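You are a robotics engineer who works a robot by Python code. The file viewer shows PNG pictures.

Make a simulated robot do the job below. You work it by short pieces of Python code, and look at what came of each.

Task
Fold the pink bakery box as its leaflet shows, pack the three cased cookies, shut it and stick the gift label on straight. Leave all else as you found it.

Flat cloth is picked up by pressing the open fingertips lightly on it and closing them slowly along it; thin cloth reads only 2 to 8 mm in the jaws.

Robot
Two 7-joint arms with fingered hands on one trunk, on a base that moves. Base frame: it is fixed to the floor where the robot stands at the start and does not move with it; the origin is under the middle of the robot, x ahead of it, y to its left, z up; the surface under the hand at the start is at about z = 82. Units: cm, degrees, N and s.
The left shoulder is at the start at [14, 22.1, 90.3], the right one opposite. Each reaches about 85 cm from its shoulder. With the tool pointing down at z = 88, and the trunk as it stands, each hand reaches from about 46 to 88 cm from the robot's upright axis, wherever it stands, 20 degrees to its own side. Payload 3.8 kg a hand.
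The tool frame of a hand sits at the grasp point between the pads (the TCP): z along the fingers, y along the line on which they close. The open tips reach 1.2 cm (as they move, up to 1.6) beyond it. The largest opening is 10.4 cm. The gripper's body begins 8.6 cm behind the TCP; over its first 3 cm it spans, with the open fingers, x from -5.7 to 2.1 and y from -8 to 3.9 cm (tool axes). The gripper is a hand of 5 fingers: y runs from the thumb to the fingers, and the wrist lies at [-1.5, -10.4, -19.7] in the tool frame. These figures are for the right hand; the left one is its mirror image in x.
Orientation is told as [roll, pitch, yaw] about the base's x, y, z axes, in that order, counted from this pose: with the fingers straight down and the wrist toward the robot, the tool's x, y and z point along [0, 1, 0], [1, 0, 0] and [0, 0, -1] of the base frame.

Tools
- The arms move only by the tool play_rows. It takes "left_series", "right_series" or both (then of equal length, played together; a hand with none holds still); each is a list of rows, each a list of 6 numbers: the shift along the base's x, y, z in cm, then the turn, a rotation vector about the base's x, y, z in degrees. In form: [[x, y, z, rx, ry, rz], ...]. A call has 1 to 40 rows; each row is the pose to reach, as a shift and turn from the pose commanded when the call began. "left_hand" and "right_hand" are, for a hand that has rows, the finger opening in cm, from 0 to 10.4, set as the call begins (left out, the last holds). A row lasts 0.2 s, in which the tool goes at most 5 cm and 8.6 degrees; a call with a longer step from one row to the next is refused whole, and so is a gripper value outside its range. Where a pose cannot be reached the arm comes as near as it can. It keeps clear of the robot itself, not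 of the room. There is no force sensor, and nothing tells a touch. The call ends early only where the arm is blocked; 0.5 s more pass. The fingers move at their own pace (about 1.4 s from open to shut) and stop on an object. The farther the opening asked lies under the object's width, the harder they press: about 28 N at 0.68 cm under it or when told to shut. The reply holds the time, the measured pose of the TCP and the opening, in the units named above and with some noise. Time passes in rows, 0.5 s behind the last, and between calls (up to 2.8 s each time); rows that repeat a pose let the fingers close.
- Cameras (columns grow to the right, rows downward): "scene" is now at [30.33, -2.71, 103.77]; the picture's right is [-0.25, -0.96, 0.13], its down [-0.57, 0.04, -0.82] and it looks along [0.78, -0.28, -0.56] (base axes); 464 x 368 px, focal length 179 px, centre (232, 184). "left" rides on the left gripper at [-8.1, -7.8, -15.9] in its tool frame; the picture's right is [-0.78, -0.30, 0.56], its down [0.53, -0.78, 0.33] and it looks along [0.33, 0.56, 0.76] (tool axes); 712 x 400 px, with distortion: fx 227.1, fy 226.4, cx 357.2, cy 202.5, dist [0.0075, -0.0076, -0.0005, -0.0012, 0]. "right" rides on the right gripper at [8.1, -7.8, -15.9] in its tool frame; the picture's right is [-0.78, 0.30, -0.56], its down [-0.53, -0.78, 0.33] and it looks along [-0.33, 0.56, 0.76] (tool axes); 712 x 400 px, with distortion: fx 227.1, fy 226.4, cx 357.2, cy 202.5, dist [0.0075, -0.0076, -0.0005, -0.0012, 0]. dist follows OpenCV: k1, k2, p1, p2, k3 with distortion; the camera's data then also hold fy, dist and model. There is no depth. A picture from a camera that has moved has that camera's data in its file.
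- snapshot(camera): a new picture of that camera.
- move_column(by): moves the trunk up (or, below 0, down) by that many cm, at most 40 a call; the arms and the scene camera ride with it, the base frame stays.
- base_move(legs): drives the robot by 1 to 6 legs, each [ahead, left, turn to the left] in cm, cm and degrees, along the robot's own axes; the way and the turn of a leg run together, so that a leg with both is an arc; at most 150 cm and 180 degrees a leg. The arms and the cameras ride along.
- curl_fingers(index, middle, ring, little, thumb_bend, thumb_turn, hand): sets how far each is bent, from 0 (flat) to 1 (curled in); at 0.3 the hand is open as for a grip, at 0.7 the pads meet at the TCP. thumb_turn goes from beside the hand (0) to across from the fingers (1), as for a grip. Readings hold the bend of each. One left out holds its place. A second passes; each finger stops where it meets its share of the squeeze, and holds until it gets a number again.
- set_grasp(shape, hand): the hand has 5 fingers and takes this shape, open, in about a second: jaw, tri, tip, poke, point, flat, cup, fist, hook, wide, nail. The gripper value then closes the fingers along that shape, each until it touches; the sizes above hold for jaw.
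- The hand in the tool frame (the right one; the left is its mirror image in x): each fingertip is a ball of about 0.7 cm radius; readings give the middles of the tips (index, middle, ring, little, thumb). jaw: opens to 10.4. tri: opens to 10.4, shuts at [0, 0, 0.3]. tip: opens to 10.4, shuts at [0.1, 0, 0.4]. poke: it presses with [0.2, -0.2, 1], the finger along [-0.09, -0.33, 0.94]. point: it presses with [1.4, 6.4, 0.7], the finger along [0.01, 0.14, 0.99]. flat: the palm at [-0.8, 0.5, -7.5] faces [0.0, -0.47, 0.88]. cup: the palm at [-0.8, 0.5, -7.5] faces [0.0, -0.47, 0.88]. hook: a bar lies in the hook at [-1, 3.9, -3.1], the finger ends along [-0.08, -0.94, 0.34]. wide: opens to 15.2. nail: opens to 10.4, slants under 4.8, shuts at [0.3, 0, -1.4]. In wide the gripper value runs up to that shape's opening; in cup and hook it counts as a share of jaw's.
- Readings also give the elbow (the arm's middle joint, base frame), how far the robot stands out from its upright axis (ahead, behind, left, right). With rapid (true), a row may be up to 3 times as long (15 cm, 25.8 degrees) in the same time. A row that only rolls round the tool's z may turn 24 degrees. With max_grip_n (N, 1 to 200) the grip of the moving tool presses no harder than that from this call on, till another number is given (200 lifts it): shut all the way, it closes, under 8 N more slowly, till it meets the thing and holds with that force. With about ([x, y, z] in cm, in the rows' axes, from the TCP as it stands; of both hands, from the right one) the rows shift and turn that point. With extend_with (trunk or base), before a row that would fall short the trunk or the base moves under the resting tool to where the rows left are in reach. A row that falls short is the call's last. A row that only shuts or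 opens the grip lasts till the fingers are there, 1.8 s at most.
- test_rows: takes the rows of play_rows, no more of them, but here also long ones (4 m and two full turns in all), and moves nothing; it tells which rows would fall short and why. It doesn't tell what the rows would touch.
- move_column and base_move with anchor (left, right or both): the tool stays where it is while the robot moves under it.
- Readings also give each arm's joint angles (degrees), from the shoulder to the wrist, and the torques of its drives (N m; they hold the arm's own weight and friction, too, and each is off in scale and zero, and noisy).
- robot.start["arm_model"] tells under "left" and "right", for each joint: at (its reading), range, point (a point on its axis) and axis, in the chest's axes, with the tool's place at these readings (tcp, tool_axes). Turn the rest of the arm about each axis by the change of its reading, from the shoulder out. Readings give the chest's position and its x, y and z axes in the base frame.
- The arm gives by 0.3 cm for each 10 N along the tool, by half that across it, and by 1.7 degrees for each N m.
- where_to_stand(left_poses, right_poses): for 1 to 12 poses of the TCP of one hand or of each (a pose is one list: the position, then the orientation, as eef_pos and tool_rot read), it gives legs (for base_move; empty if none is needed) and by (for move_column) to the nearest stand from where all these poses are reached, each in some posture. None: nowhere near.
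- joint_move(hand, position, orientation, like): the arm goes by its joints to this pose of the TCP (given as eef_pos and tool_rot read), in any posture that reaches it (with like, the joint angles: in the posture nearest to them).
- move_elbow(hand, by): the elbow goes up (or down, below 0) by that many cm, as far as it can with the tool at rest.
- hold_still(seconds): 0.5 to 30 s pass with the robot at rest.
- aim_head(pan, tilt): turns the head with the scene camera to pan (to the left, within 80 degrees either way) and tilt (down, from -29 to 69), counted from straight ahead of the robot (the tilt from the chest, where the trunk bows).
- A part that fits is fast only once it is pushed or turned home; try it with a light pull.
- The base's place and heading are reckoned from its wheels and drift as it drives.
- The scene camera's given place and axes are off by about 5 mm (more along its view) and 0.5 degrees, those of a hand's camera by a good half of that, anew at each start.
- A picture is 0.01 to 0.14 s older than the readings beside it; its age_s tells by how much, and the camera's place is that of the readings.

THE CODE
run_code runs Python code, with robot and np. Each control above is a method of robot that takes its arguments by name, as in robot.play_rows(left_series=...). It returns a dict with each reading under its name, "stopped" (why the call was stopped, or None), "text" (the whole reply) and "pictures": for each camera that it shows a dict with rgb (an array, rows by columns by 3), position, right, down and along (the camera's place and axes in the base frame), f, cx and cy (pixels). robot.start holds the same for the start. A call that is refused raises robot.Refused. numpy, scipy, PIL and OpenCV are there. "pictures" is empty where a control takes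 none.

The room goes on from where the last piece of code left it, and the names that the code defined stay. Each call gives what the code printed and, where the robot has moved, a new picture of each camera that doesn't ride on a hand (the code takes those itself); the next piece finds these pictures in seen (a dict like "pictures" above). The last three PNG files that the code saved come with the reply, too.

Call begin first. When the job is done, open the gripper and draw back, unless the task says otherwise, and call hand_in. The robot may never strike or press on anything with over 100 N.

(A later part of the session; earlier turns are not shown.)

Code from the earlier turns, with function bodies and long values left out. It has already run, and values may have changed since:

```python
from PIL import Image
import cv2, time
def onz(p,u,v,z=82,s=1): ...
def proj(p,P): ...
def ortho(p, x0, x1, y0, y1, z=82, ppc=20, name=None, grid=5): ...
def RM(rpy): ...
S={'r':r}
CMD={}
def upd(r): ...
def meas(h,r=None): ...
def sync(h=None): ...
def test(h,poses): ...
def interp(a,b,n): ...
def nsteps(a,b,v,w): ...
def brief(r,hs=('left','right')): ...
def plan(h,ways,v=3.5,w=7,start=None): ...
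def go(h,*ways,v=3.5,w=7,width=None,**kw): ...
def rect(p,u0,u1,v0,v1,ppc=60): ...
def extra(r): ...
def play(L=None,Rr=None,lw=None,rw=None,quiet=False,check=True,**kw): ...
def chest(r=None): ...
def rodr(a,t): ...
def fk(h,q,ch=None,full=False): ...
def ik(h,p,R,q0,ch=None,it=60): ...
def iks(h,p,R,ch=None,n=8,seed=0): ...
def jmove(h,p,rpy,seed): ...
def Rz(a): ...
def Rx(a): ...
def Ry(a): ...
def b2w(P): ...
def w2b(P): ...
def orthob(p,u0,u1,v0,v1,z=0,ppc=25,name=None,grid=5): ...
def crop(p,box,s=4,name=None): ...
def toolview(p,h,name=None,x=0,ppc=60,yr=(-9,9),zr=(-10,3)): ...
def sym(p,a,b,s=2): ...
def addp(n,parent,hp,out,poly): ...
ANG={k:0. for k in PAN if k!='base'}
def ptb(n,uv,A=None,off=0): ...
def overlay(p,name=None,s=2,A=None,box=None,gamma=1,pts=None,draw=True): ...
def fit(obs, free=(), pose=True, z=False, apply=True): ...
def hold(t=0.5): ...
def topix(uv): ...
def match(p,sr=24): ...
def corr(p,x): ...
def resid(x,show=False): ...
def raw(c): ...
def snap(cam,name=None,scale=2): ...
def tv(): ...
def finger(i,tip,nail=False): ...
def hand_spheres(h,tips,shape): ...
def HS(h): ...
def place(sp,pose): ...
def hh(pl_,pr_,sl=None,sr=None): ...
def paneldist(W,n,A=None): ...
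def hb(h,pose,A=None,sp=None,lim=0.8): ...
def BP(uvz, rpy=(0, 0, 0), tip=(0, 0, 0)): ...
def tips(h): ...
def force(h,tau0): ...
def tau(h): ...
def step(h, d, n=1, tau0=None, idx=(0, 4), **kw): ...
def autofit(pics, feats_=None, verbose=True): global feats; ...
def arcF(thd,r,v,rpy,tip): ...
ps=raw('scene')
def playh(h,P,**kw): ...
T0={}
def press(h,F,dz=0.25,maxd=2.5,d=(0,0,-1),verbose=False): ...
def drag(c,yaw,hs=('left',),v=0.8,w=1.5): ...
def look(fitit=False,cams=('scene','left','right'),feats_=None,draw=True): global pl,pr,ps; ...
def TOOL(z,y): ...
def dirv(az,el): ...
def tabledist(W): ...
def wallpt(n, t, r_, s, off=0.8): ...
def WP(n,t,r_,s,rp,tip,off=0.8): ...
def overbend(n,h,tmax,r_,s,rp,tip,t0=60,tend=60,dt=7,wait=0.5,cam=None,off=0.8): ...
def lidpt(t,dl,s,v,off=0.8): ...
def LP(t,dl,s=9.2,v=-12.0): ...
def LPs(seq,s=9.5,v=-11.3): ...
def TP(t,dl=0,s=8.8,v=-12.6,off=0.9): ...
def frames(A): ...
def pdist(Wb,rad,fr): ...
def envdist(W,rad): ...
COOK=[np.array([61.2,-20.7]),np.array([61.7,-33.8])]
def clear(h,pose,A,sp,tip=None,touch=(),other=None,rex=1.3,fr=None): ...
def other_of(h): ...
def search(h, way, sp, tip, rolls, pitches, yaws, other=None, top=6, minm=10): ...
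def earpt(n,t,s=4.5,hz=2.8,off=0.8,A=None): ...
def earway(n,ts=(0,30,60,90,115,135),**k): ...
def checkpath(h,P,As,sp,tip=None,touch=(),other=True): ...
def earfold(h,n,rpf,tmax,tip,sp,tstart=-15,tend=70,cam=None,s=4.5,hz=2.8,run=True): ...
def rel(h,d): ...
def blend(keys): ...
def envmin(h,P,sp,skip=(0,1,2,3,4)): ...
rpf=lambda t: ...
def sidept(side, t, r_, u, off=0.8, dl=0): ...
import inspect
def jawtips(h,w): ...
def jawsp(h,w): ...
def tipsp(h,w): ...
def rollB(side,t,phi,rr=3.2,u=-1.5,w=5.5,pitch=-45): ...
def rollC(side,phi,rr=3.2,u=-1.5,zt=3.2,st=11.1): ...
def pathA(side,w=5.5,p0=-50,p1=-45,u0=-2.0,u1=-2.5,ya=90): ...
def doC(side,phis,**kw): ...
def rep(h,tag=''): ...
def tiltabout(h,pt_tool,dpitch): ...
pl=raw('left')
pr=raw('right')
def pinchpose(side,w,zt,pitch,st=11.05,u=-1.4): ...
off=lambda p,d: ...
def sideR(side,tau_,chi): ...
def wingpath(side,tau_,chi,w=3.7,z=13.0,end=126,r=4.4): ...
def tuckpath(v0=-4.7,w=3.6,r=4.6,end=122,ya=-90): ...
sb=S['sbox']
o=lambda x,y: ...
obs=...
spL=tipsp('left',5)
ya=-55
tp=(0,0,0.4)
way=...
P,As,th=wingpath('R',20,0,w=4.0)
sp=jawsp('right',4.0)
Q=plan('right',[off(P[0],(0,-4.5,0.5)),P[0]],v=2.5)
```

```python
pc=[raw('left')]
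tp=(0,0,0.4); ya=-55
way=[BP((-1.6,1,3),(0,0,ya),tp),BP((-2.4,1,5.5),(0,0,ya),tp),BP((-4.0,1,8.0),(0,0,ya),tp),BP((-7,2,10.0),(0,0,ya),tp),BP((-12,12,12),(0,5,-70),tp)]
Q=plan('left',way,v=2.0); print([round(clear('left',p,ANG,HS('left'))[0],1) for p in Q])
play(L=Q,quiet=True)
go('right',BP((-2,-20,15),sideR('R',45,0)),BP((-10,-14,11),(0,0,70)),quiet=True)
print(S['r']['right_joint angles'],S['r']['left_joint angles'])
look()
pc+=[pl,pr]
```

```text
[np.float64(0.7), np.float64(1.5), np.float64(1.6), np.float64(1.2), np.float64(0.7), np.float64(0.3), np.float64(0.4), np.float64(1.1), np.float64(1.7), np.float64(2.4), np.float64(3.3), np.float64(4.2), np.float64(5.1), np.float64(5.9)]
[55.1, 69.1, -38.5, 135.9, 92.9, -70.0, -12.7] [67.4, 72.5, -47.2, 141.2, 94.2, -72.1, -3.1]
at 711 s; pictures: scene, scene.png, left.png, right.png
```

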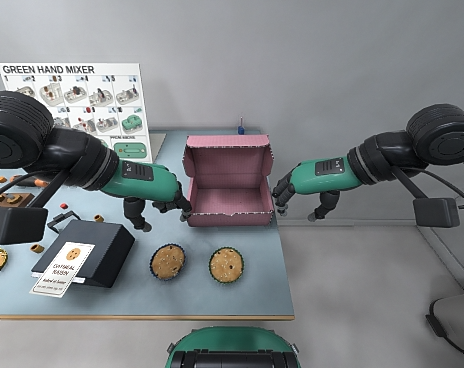

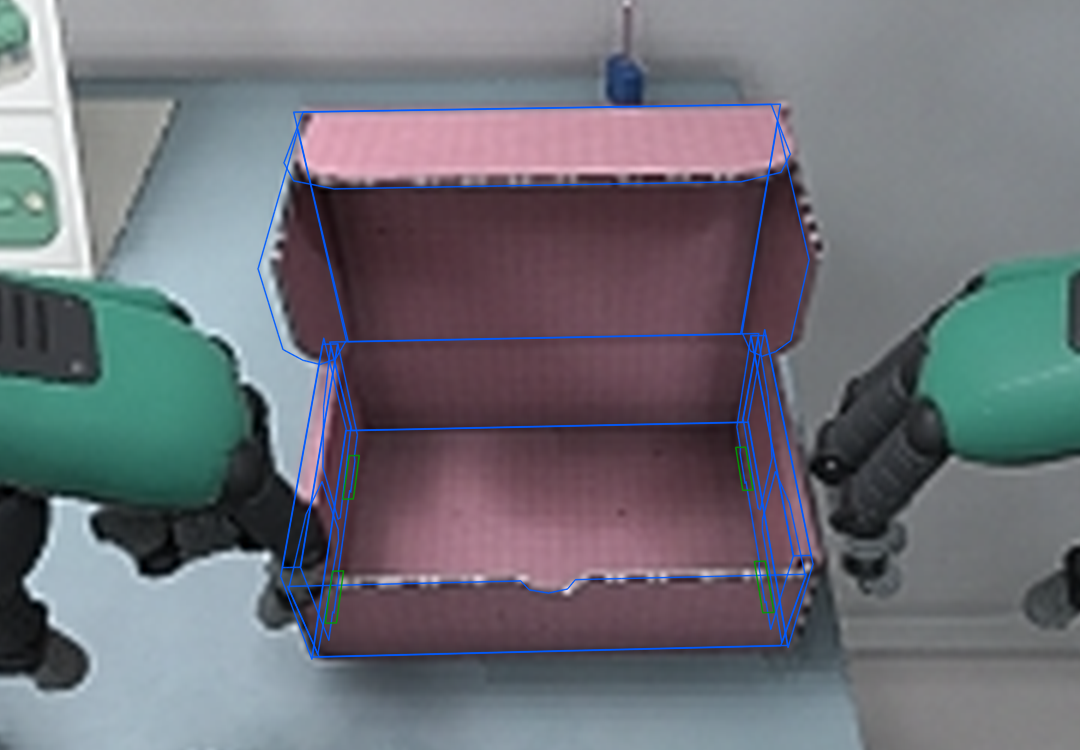

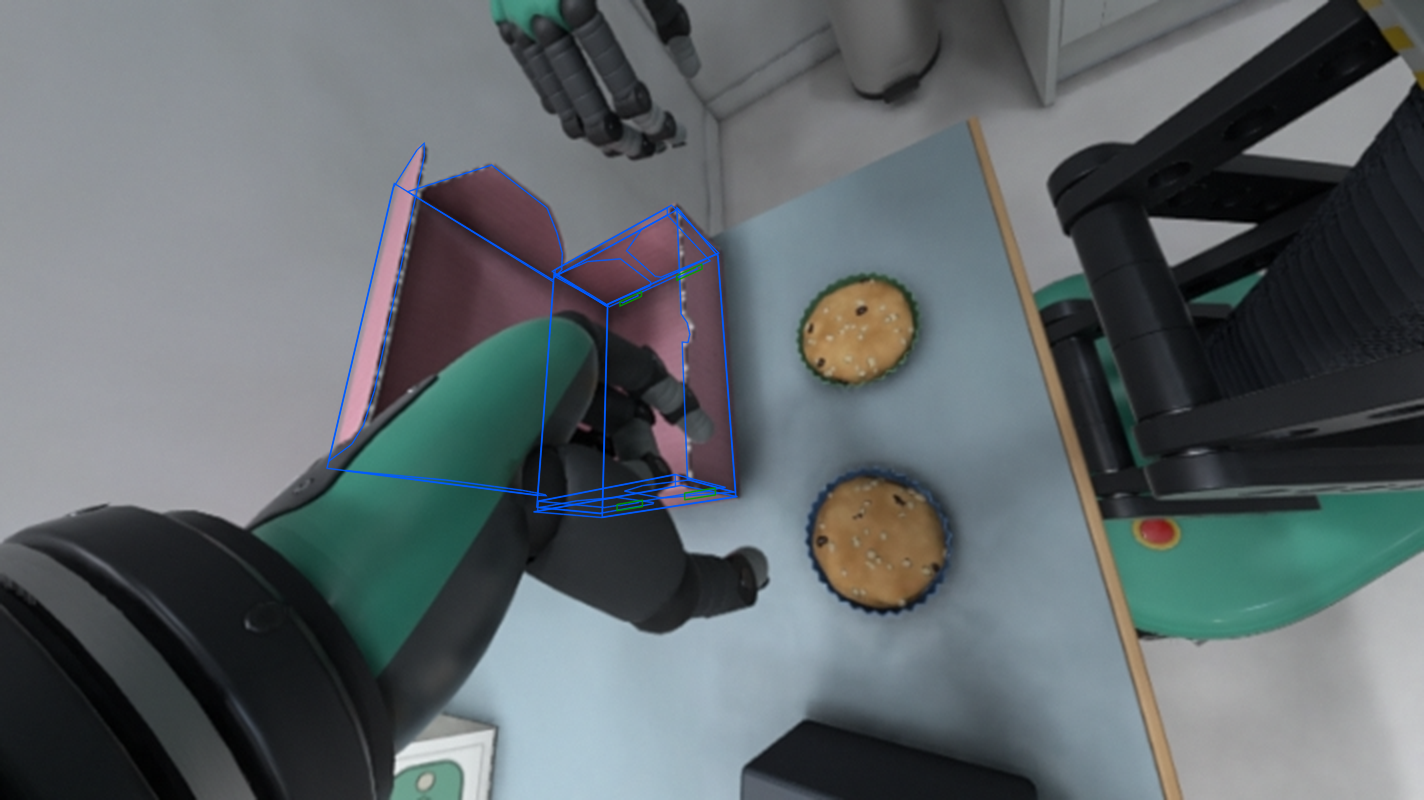

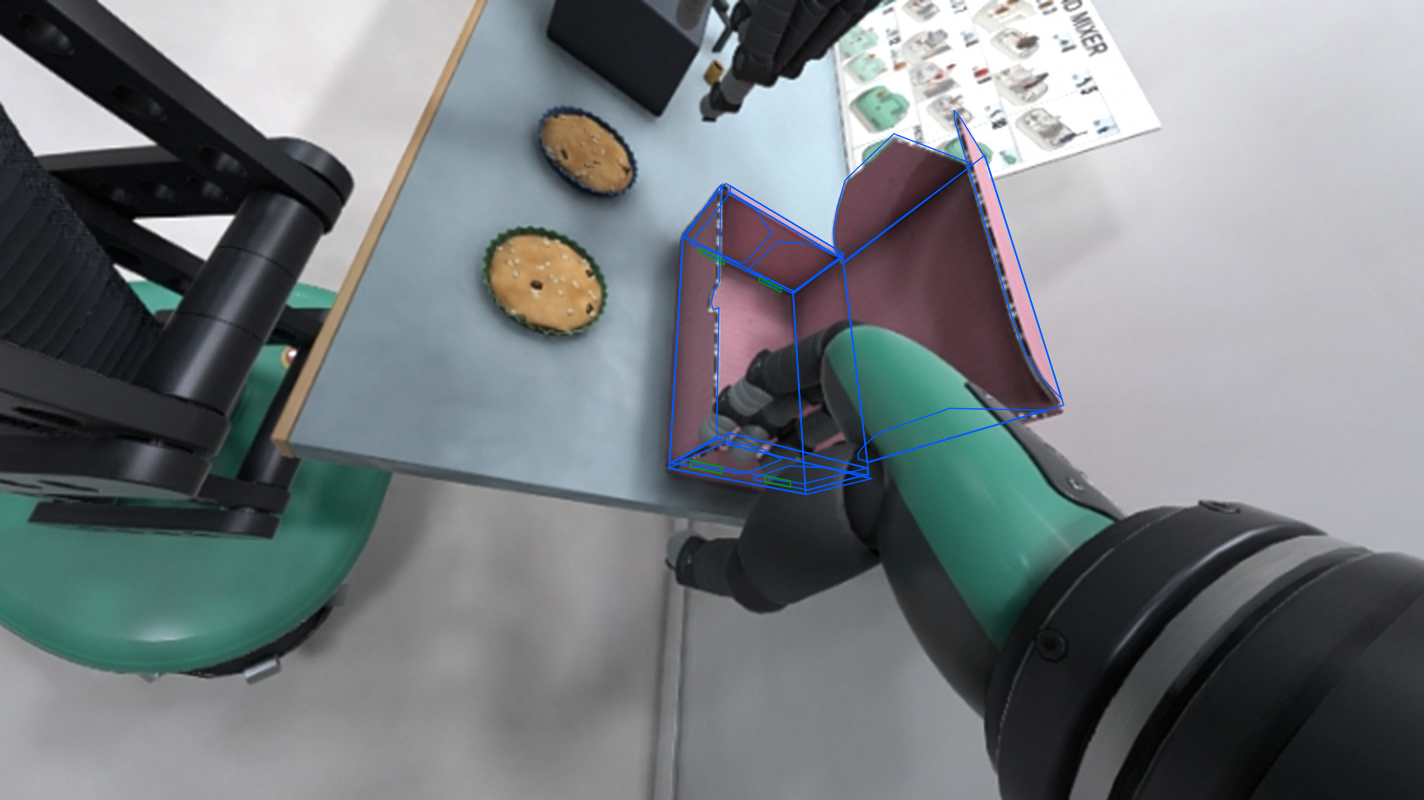

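```python
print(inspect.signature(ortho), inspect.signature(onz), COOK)
def rimpts(p,c,h=83.4,Rr=5.5,res=0.04):
    g=np.arange(-Rr,Rr,res); X,Y=np.meshgrid(c[0]-g,c[1]-g,indexing='ij')
    uv=proj(p,np.c_[X.ravel(),Y.ravel(),np.full(X.size,h)]).reshape(*X.shape,2).astype(np.float32)
    im=cv2.remap(p['rgb'],uv[...,0],uv[...,1],cv2.INTER_CUBIC)
    return im
rows=[]
for c in [(61.7,-33.8),(61.2,-20.7)]:
    row=[]
    for p in (pc[0],pl,pr,ps):
        im=rimpts(p,c).copy()
        for r_ in (3.5,4.0): cv2.circle(im,(137,137),int(r_/0.04),(255,0,0),1)
        row.append(im)
    rows.append(np.hstack(row))
Image.fromarray(np.vstack(rows)).resize((1650,825)).save('ck.png')
print([np.round(p['position'],1) for p in (pc[0],pl,pr,ps)])
```

```text
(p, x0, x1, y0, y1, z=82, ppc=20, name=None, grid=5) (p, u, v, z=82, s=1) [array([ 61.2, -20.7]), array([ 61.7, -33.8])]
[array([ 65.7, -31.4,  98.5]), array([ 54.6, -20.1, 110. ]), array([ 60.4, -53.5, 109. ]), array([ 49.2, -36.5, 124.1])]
at 711 s; pictures: ck.png
```

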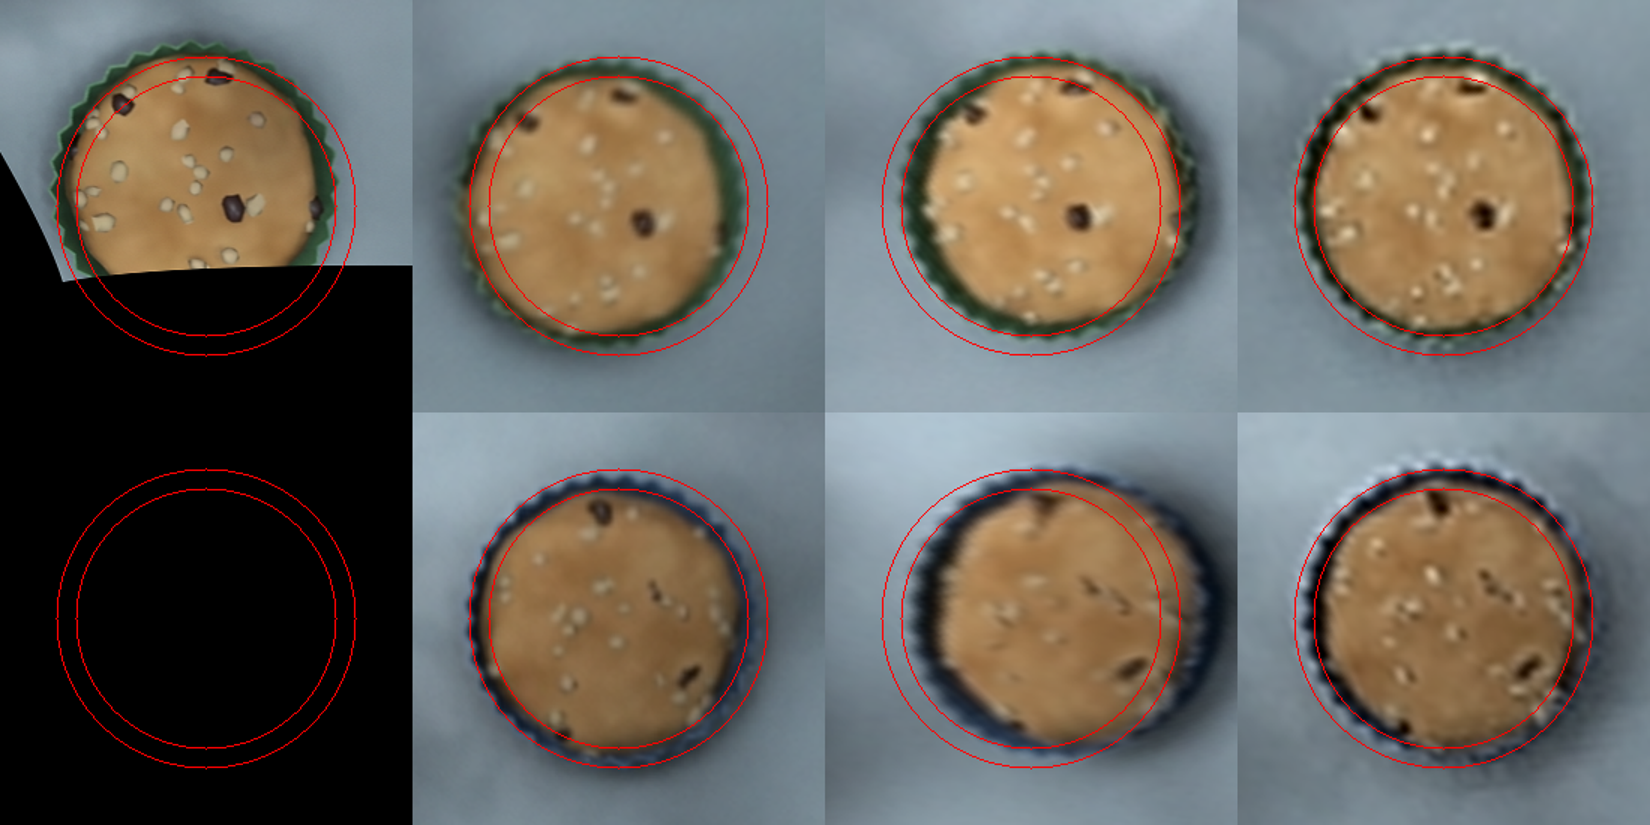

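```python
print({k:v for k,v in S['r'].items() if any(s in k for s in ('chest','base','out','stand','column'))})
for h in ('left','right'):
    p,R,pts,axs=fk(h,S['r'][h+'_joint angles'],full=True); print(h,np.round(pts[:4],1))
```

```text
{"right joints allow a turn about the tool's z of": [20.0, -180.0], 'stands out': [43.8, 34.2, 56.4, 56.2], 'chest position': [34.46, -38.18, 111.78], 'chest axes': [[0.9779, 0.1021, -0.1826], [-0.1039, 0.9946, 0.0], [0.1817, 0.019, 0.9832]]}
left [[ 36.8 -22.6 111.1]
 [ 36.  -15.8 111.1]
 [ 37.4  -7.2 109.6]
 [ 43.3  12.3 106.8]]
right [[ 39.9 -52.9 111.1]
 [ 40.6 -59.8 111.1]
 [ 43.7 -67.7 108.8]
 [ 53.5 -85.2 104.1]]
at 711 s; pictures: none, as the robot has not moved
```

```python
def chk(h,poses,d=0,dy=0,dz=0):
    cp,cR=chest(); ch=(cp+Rz(6.2)@[-d,dy,dz],cR); q=S['r'][h+'_joint angles']; out=[]
    for p in poses:
        q,e,m=ik(h,*p,q,ch,it=60); out.append((round(m) if e<0.3 else -1,round(q[1]),round(q[3])))
    return out
CK={'g':np.array([61.7,-33.75]),'b':np.array([61.1,-20.8]),'y':np.array([56,19.5])}
WP_=lambda xy,z,ya,pi=0,ro=0:(np.array([xy[0],xy[1],z]),RM((ro,pi,ya)))
for d in (0,8,13):
    print(d,'g/right',chk('right',[WP_(CK['g'],83,65),WP_(CK['g'],92,65),BP((-1,0,1),(0,0,60))],d),
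      'b/left',chk('left',[WP_(CK['b'],83,-55),WP_(CK['b'],92,-55),BP((-1,0,1),(0,0,-60))],d),
      'y/left',chk('left',[WP_(CK['y'],83,0),WP_(CK['y'],96,0),WP_((60,-5),98,-30)],d))
def trisp(h,w,disc=True):
    T=np.array([[0.75,w/2+0.7,0.35],[-0.85,w/2+0.7,0.38],[-2.48,-0.75,-5.53],[-3.59,-0.72,-6.07],[0,-w/2-0.8,0.25]])
    if h=='left': T=T*[-1,1,1]
    sp=hand_spheres(h,T,'tri')
    if disc: sp=np.vstack([sp,[(3.45*np.cos(a),3.45*np.sin(a),0.6,0.45,4) for a in np.linspace(0,6.28,24)]])
    return sp
sp=trisp('left',7.7)
for ya in (-40,-50,-60,-70,-80):
    print(ya,[(u,v,z,round(float(c[0]),1),c[1],c[2]) for u,v,z in [(-2.1,0,7.9),(-2.1,-2,7.9),(-1.5,-1,5),(-0.8,-1,1.5)] for c in [clear('left',BP((u,v,z),(0,0,ya)),ANG,sp)]])
```

```text
0 g/right [(1, 44, 143), (-1, 44, 144), (30, 38, 114)] b/left [(-1, 90, 144), (-1, 97, 144), (27, 42, 117)] y/left [(18, 129, 114), (15, 132, 115), (-1, 123, 144)]
8 g/right [(15, 42, 129), (12, 43, 132), (49, 30, 95)] b/left [(10, 74, 134), (8, 75, 136), (46, 34, 98)] y/left [(33, 114, 106), (30, 117, 107), (11, 106, 133)]
13 g/right [(24, 39, 120), (22, 40, 122), (46, 23, 81)] b/left [(21, 66, 123), (18, 67, 126), (50, 27, 84)] y/left [(42, 105, 98), (39, 108, 100), (21, 95, 123)]
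-40 [(-2.1, 0, 7.9, 0.0, 'tuck', 'palm'), (-2.1, -2, 7.9, 0.0, 'tuck', 'palm'), (-1.5, -1, 5, 0.9, 'F', 'thumb'), (-0.8, -1, 1.5, 0.4, 'base', 'middle')]
-50 [(-2.1, 0, 7.9, -0.4, 'tuck', 'palm'), (-2.1, -2, 7.9, -0.4, 'tuck', 'palm'), (-1.5, -1, 5, 1.3, 'F', 'thumb'), (-0.8, -1, 1.5, 0.4, 'base', 'middle')]
-60 [(-2.1, 0, 7.9, -0.7, 'tuck', 'palm'), (-2.1, -2, 7.9, -0.7, 'tuck', 'palm'), (-1.5, -1, 5, 0.3, 'tuck', 'wrist'), (-0.8, -1, 1.5, 0.2, 'tuck', 'wrist')]
-70 [(-2.1, 0, 7.9, -1.3, 'tuck', 'palm'), (-2.1, -2, 7.9, -1.3, 'tuck', 'palm'), (-1.5, -1, 5, -0.8, 'tuck', 'wrist'), (-0.8, -1, 1.5, -1.1, 'tuck', 'wrist')]
-80 [(-2.1, 0, 7.9, -1.9, 'tuck', 'palm'), (-2.1, -2, 7.9, -1.9, 'tuck', 'palm'), (-1.5, -1, 5, -2.0, 'tuck', 'wrist'), (-0.8, -1, 1.5, -2.5, 'tuck', 'wrist')]
at 711 s; pictures: none, as the robot has not moved
```

```python
go('left',rel('left',(2,0,3)),quiet=True)
r=upd(robot.base_move(legs=[[-13,0,0]])); sync('left'); sync('right'); print(r['text'][:400]); print(r['chest position'],r['chest axes'][0])
upd(robot.aim_head(pan=0,tilt=32))
look()
```

```text
t: 713.8
left_eef_pos: [54.0, -23.26, 97.32]
left_tool_rot: [0.0, 4.9, -62.5]
left_width: 5.02
left_shape: tip
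left_bend: [0.5, 0.93, 0.95, 0.96, 0.51, 1.0]
left_fingertips: [[-0.04, 3.14, 0.41], [0.83, -0.47, -4.75], [2.52, -0.65, -5.59], [3.59, -0.85, -6.11], [0.03, -3.28, 0.3]]
left_joint angles: [71.8, 67.5, -45.5, 135.8, 97.1, -77.8, -3.3]
left_joint torques: [7.88, 3.21, 5.74, -0.6, 0.39, 0.
[21.68, -39.65, 111.81] [0.9777, 0.1021, -0.1836]
at 715 s; pictures: scene, scene.png, left.png, right.png
```

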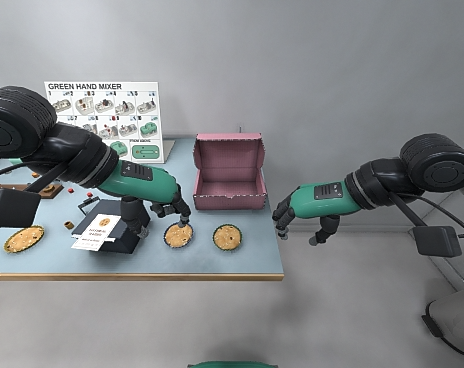

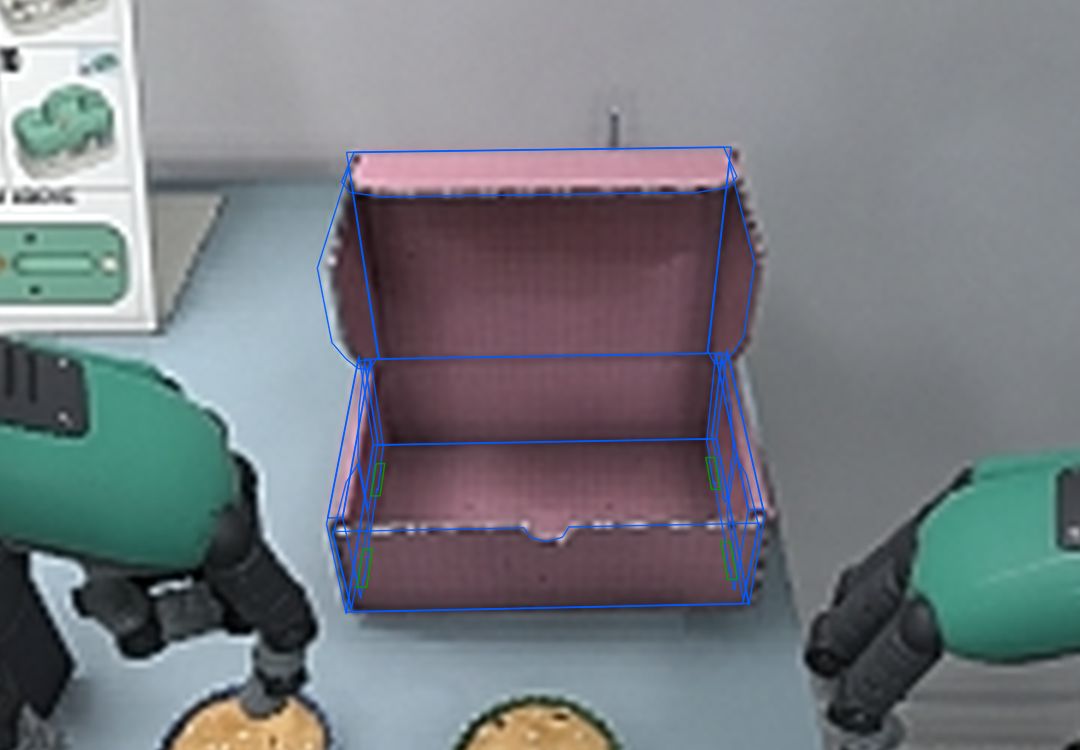

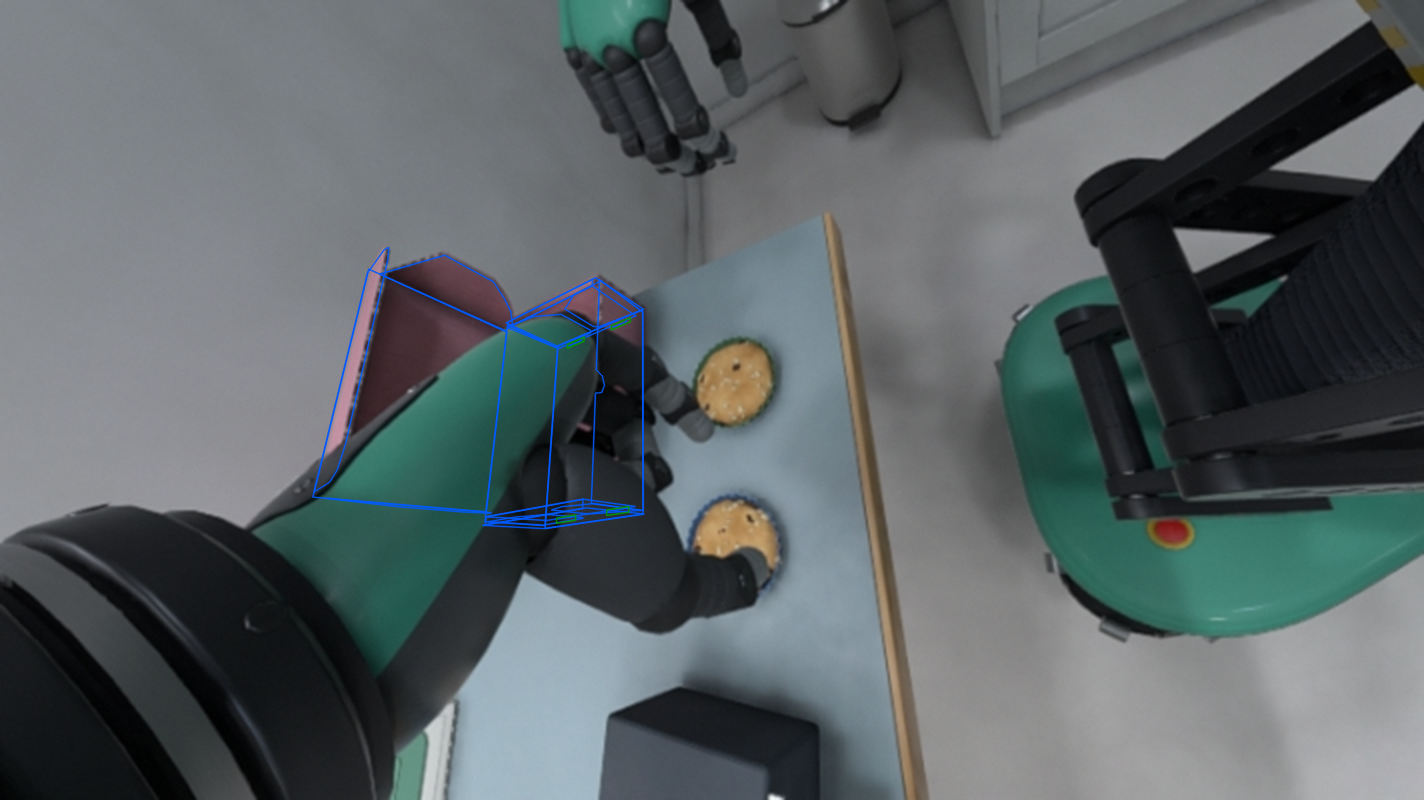

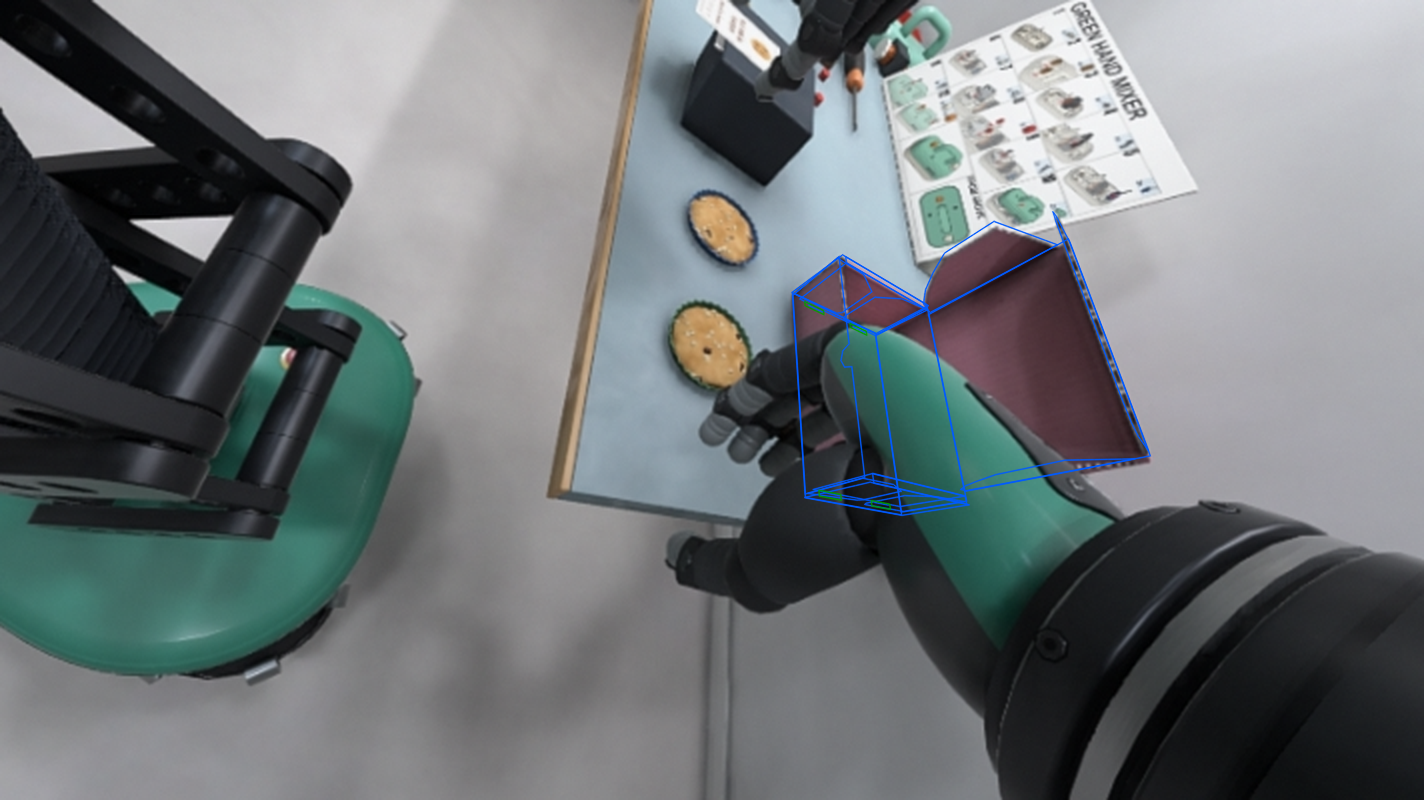

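```python
ANG.update(wL=82,wR=83)
go('right',(CMD['right'][0]+[4,-7,4],CMD['right'][1]),quiet=True)
upd(robot.set_grasp(shape='tri',hand='left'))
go('left',WP_(CK['b'],88,-45),width=9.8,quiet=True); hold(0.5)
print(S['r']['left_fingertips'],S['r']['left_width'])
def ckfit(p,c,h=82.8,name=None):
    res=0.04; im=rimpts(p,c,h); f=im.astype(float)
    m=((f[...,0]-f[...,2])>35).astype(np.uint8)
    n,lab,st,cen=cv2.connectedComponentsWithStats(m); k=1+np.argmax(st[1:,4]); m=(lab==k).astype(np.uint8)
    cs,_=cv2.findContours(m,cv2.RETR_EXTERNAL,cv2.CHAIN_APPROX_NONE); hull=cv2.convexHull(cs[0]); (x,y),r_=cv2.minEnclosingCircle(hull)
    out=np.array([c[0]+5.5-y*res,c[1]+5.5-x*res])
    im=im.copy(); cv2.circle(im,(int(round(x)),int(round(y))),int(3.9/res),(255,0,0),1)
    if name: Image.fromarray(im).resize((825,825),Image.LANCZOS).save(name+'.png')
    return out,r_*res
pl=raw('left'); print(ckfit(pl,CK['b'],name='c1'),ckfit(raw('right'),CK['b']))
overlay(pl,'left',draw=False)
```

```text
[[-0.79, 5.12, 0.61], [0.97, 5.6, 0.43], [2.52, -0.65, -5.59], [3.59, -0.85, -6.11], [0.03, -5.77, 0.22]] 9.64
(array([ 61.52, -20.57]), 3.5271618652343752) (array([ 61.46, -20.71]), 3.495455627441406)
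at 719 s; pictures: scene, c1.png, left.png
```

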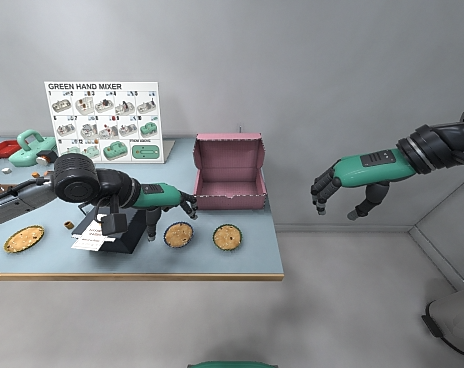

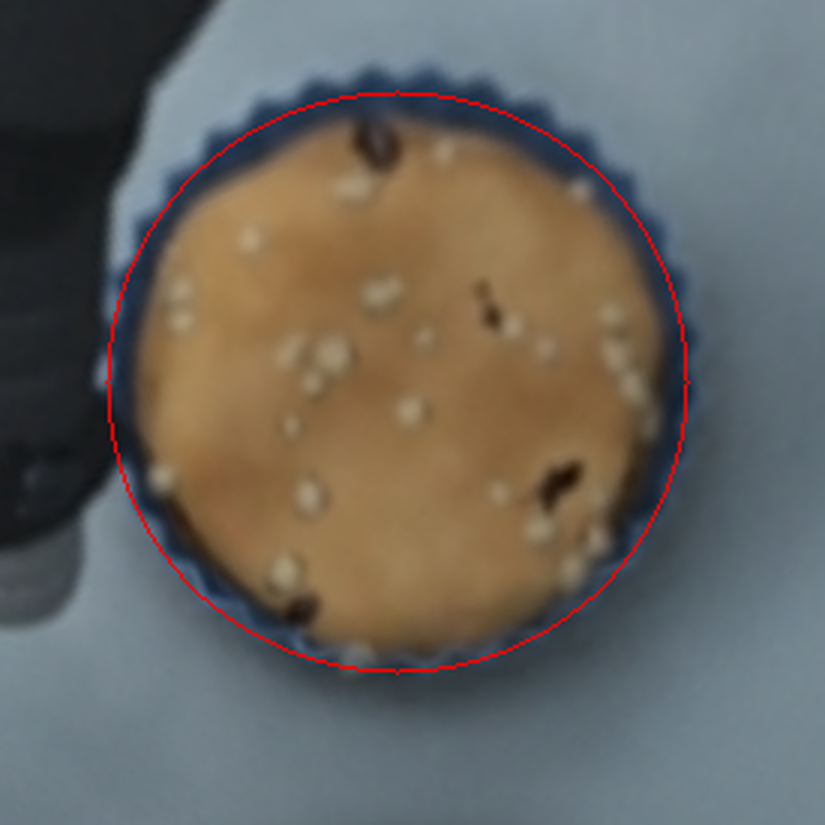

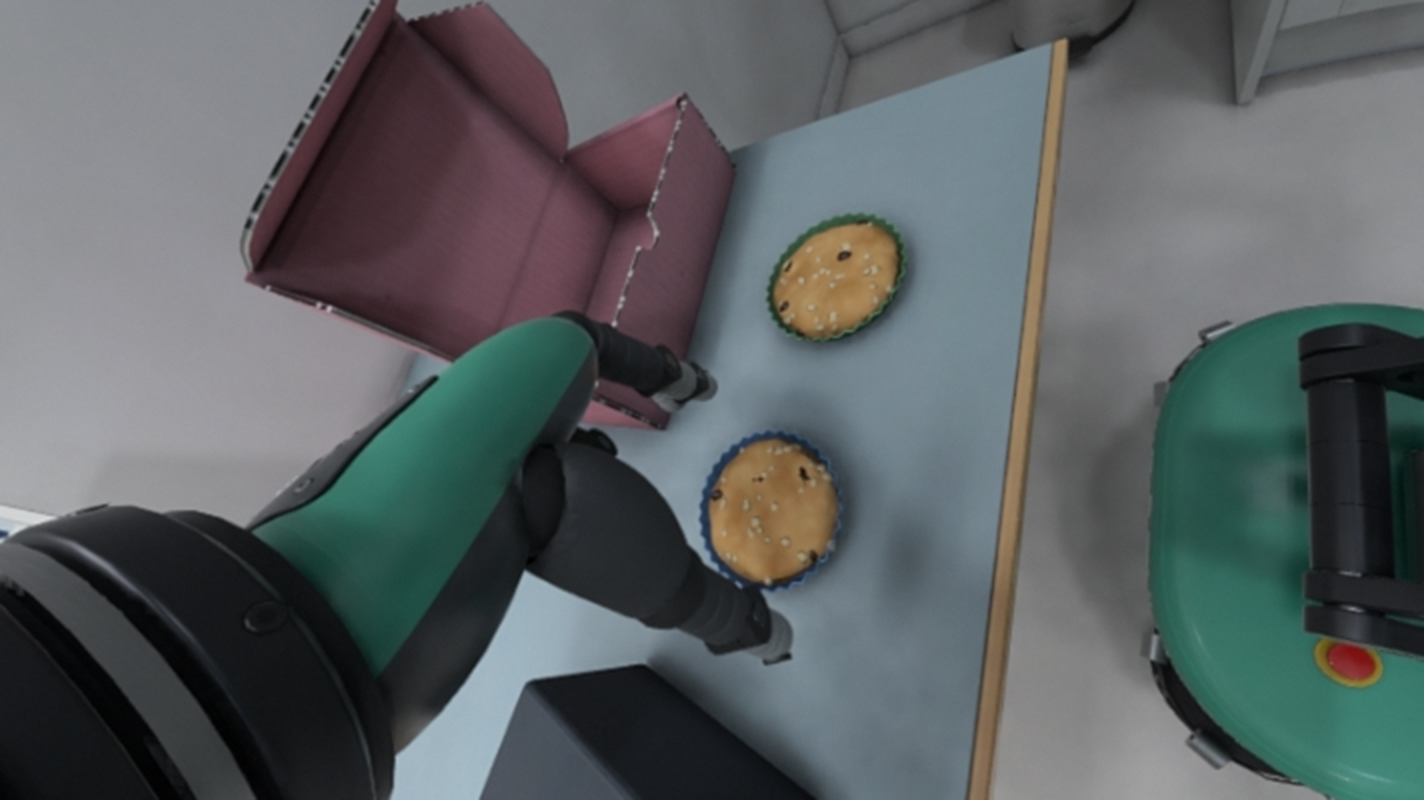

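```python
def wt(h): p,R=meas(h); return p+np.array(S['r'][h+'_fingertips'])@R.T
CK['b']=np.array([61.6,-20.6])
go('left',WP_(CK['b'],84.0,-45),v=1.5,quiet=True); print(wt('left')[[0,1,4]],S['r']['left_fingertips'])
T0['left']=tau('left')
for z in (83.6,83.35,83.2):
    go('left',WP_(CK['b'],z,-45),quiet=True); print(z,wt('left')[[0,1,4],2],force('left',T0['left']))
overlay(raw('left'),'left',draw=False)
```

```text
[[ 64.66 -24.72  83.31]
 [ 66.24 -23.82  83.49]
 [ 57.57 -16.41  83.68]] [[-0.79, 5.12, 0.61], [0.97, 5.6, 0.43], [2.52, -0.65, -5.59], [3.59, -0.85, -6.11], [0.03, -5.77, 0.22]]
83.6 [83.05 83.23 83.4 ] [ 0.54 -0.74 -0.68]
83.35 [82.86 83.04 83.21] [-0.75  0.06  0.65]
83.2 [82.64 82.82 83.01] [-0.2 -0.2  0.1]
at 722 s; pictures: scene, left.png
```

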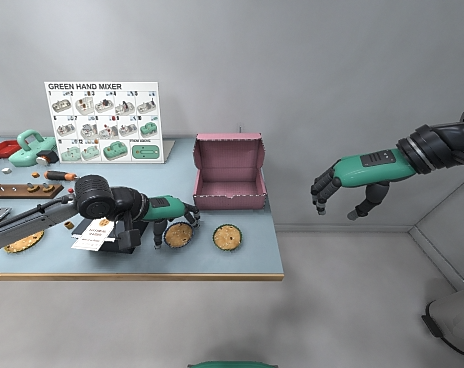

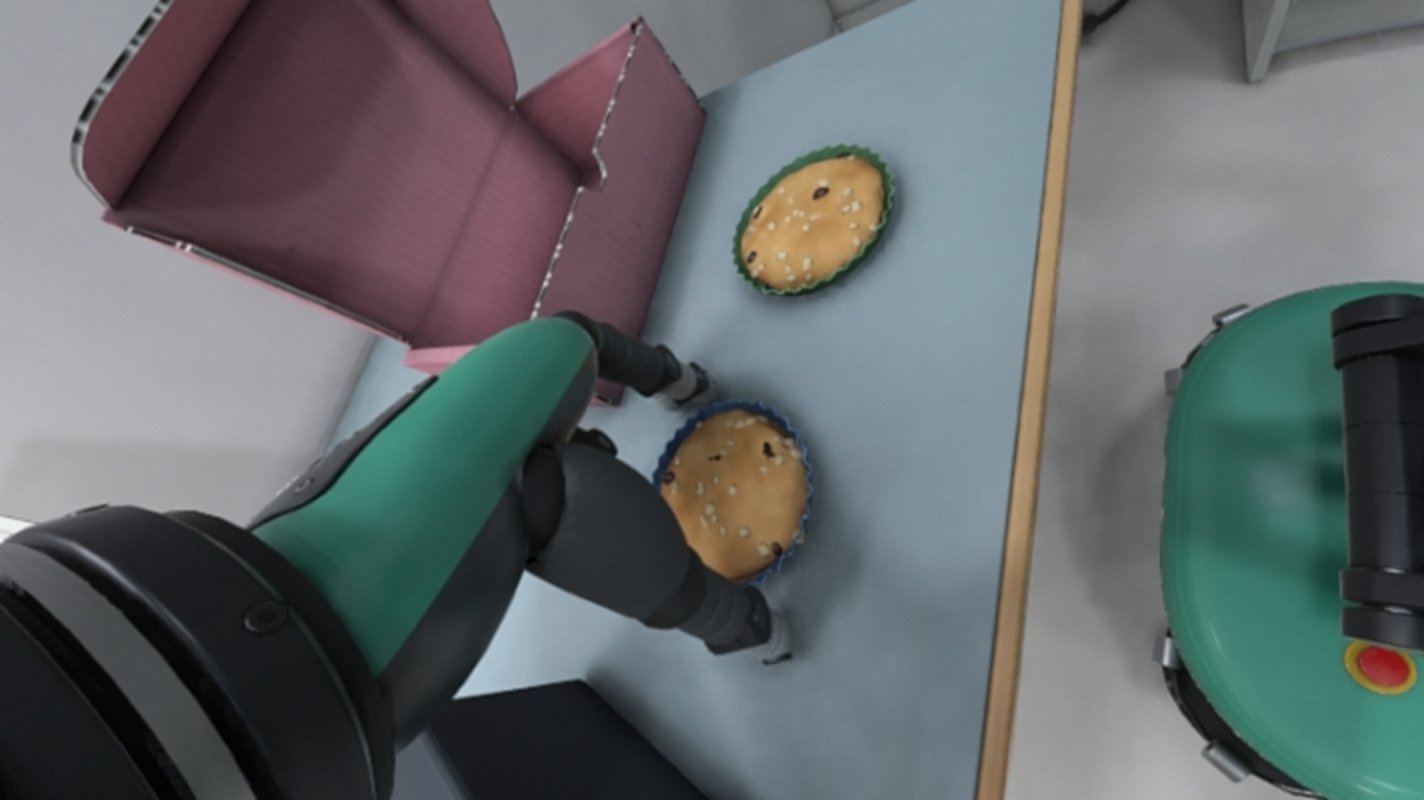

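```python
for z in (83.15,83.0,82.85):
    go('left',WP_(CK['b'],z,-45,-1.5),quiet=True); f=force('left',T0['left']); print(z,wt('left')[[0,1,4],2],f,S['r']['left_fingertips'][0])
    if f[2]>2.5: break
zg=z+0.1
go('left',WP_(CK['b'],zg,-45,-1.5),quiet=True)
play(L=[CMD['left']]*8,lw=0,max_grip_n=6,quiet=True); hold(0.5)
print(S['r']['left_width'],S['r']['left_fingertips'],wt('left')[[0,1,4]],force('left',T0['left']))
overlay(raw('left'),'left',draw=False)
```

```text
83.15 [82.68 82.86 82.78] [ 0.72 -0.78 -1.15] [-0.79, 5.12, 0.61]
83.0 [82.64 82.82 82.74] [ 0.32 -0.49  0.24] [-0.79, 5.12, 0.61]
82.85 [82.48 82.67 82.6 ] [-0.05 -0.49  2.94] [-0.79, 5.12, 0.61]
7.9 [[-0.82, 5.05, 0.47], [0.86, 4.24, 0.4], [2.54, -0.5, -6.49], [3.67, -0.61, -6.94], [0.01, -4.59, 0.34]] [[ 64.37 -24.59  82.77]
 [ 64.98 -22.83  82.82]
 [ 58.14 -17.18  82.71]] [-0.57  0.77  3.11]
at 727 s; pictures: scene, left.png
```

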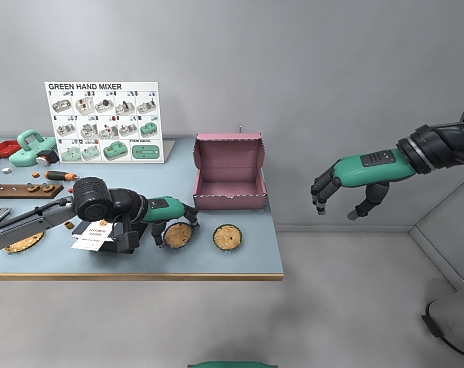

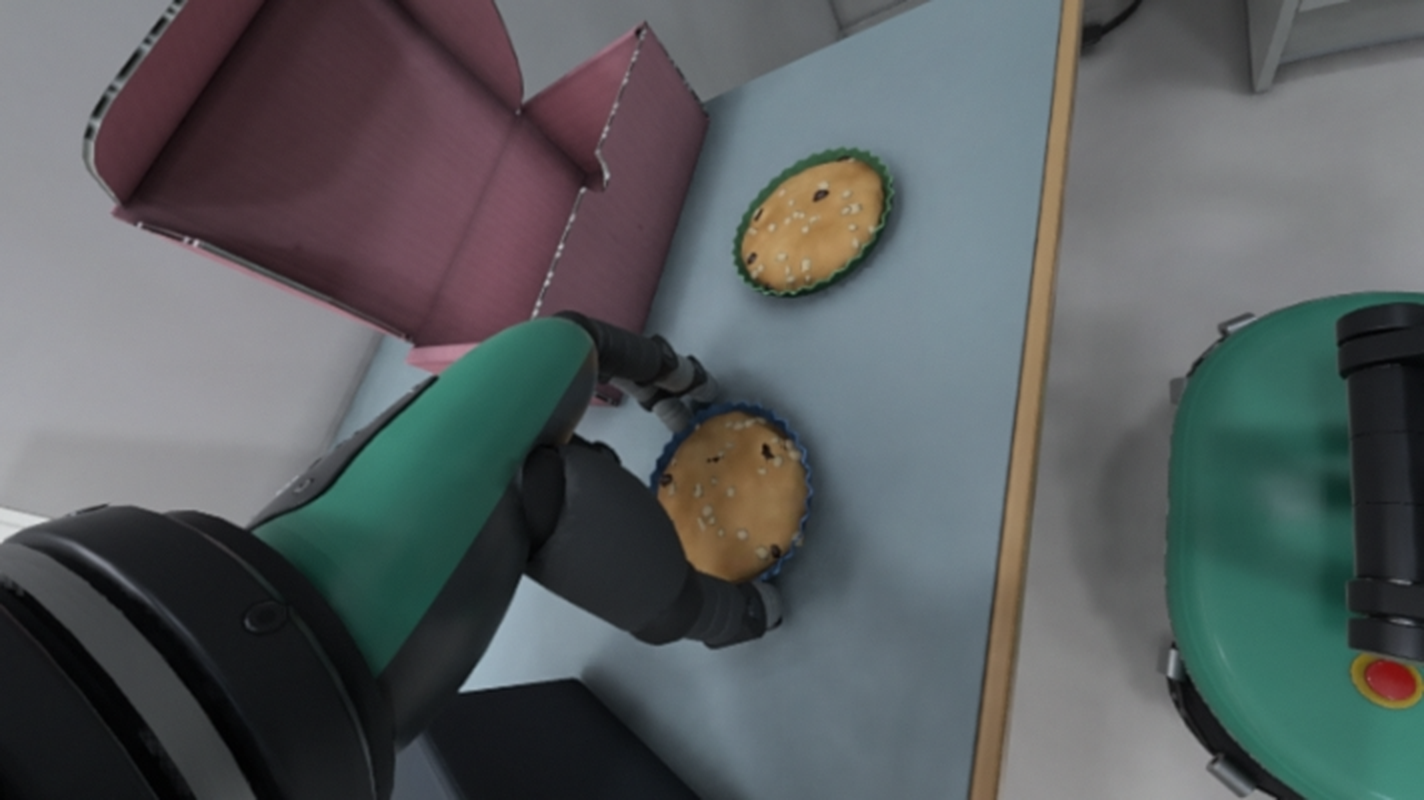

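```python
go('left',WP_(CK['b'],zg+0.2,-45,-1.5),quiet=True); hold(1.0); print(S['r']['left_width'],S['r']['left_fingertips'])
go('left',WP_(CK['b'],zg+1.5,-45,-1.5),v=0.4,quiet=True); hold(0.5); print(S['r']['left_width'],S['r']['left_fingertips'])
overlay(raw('left'),'left',draw=False); overlay(raw('right'),'right',draw=False,s=4,box=(230,60,480,240))
```

```text
7.95 [[-0.83, 4.98, 0.6], [0.91, 4.29, 0.39], [2.49, -0.35, -6.6], [3.67, -0.61, -6.94], [-0.08, -4.48, 0.31]]
7.95 [[-0.83, 4.98, 0.6], [0.91, 4.29, 0.39], [2.49, -0.35, -6.6], [3.67, -0.61, -6.94], [-0.08, -4.48, 0.31]]
at 730 s; pictures: scene, left.png, right.png
```

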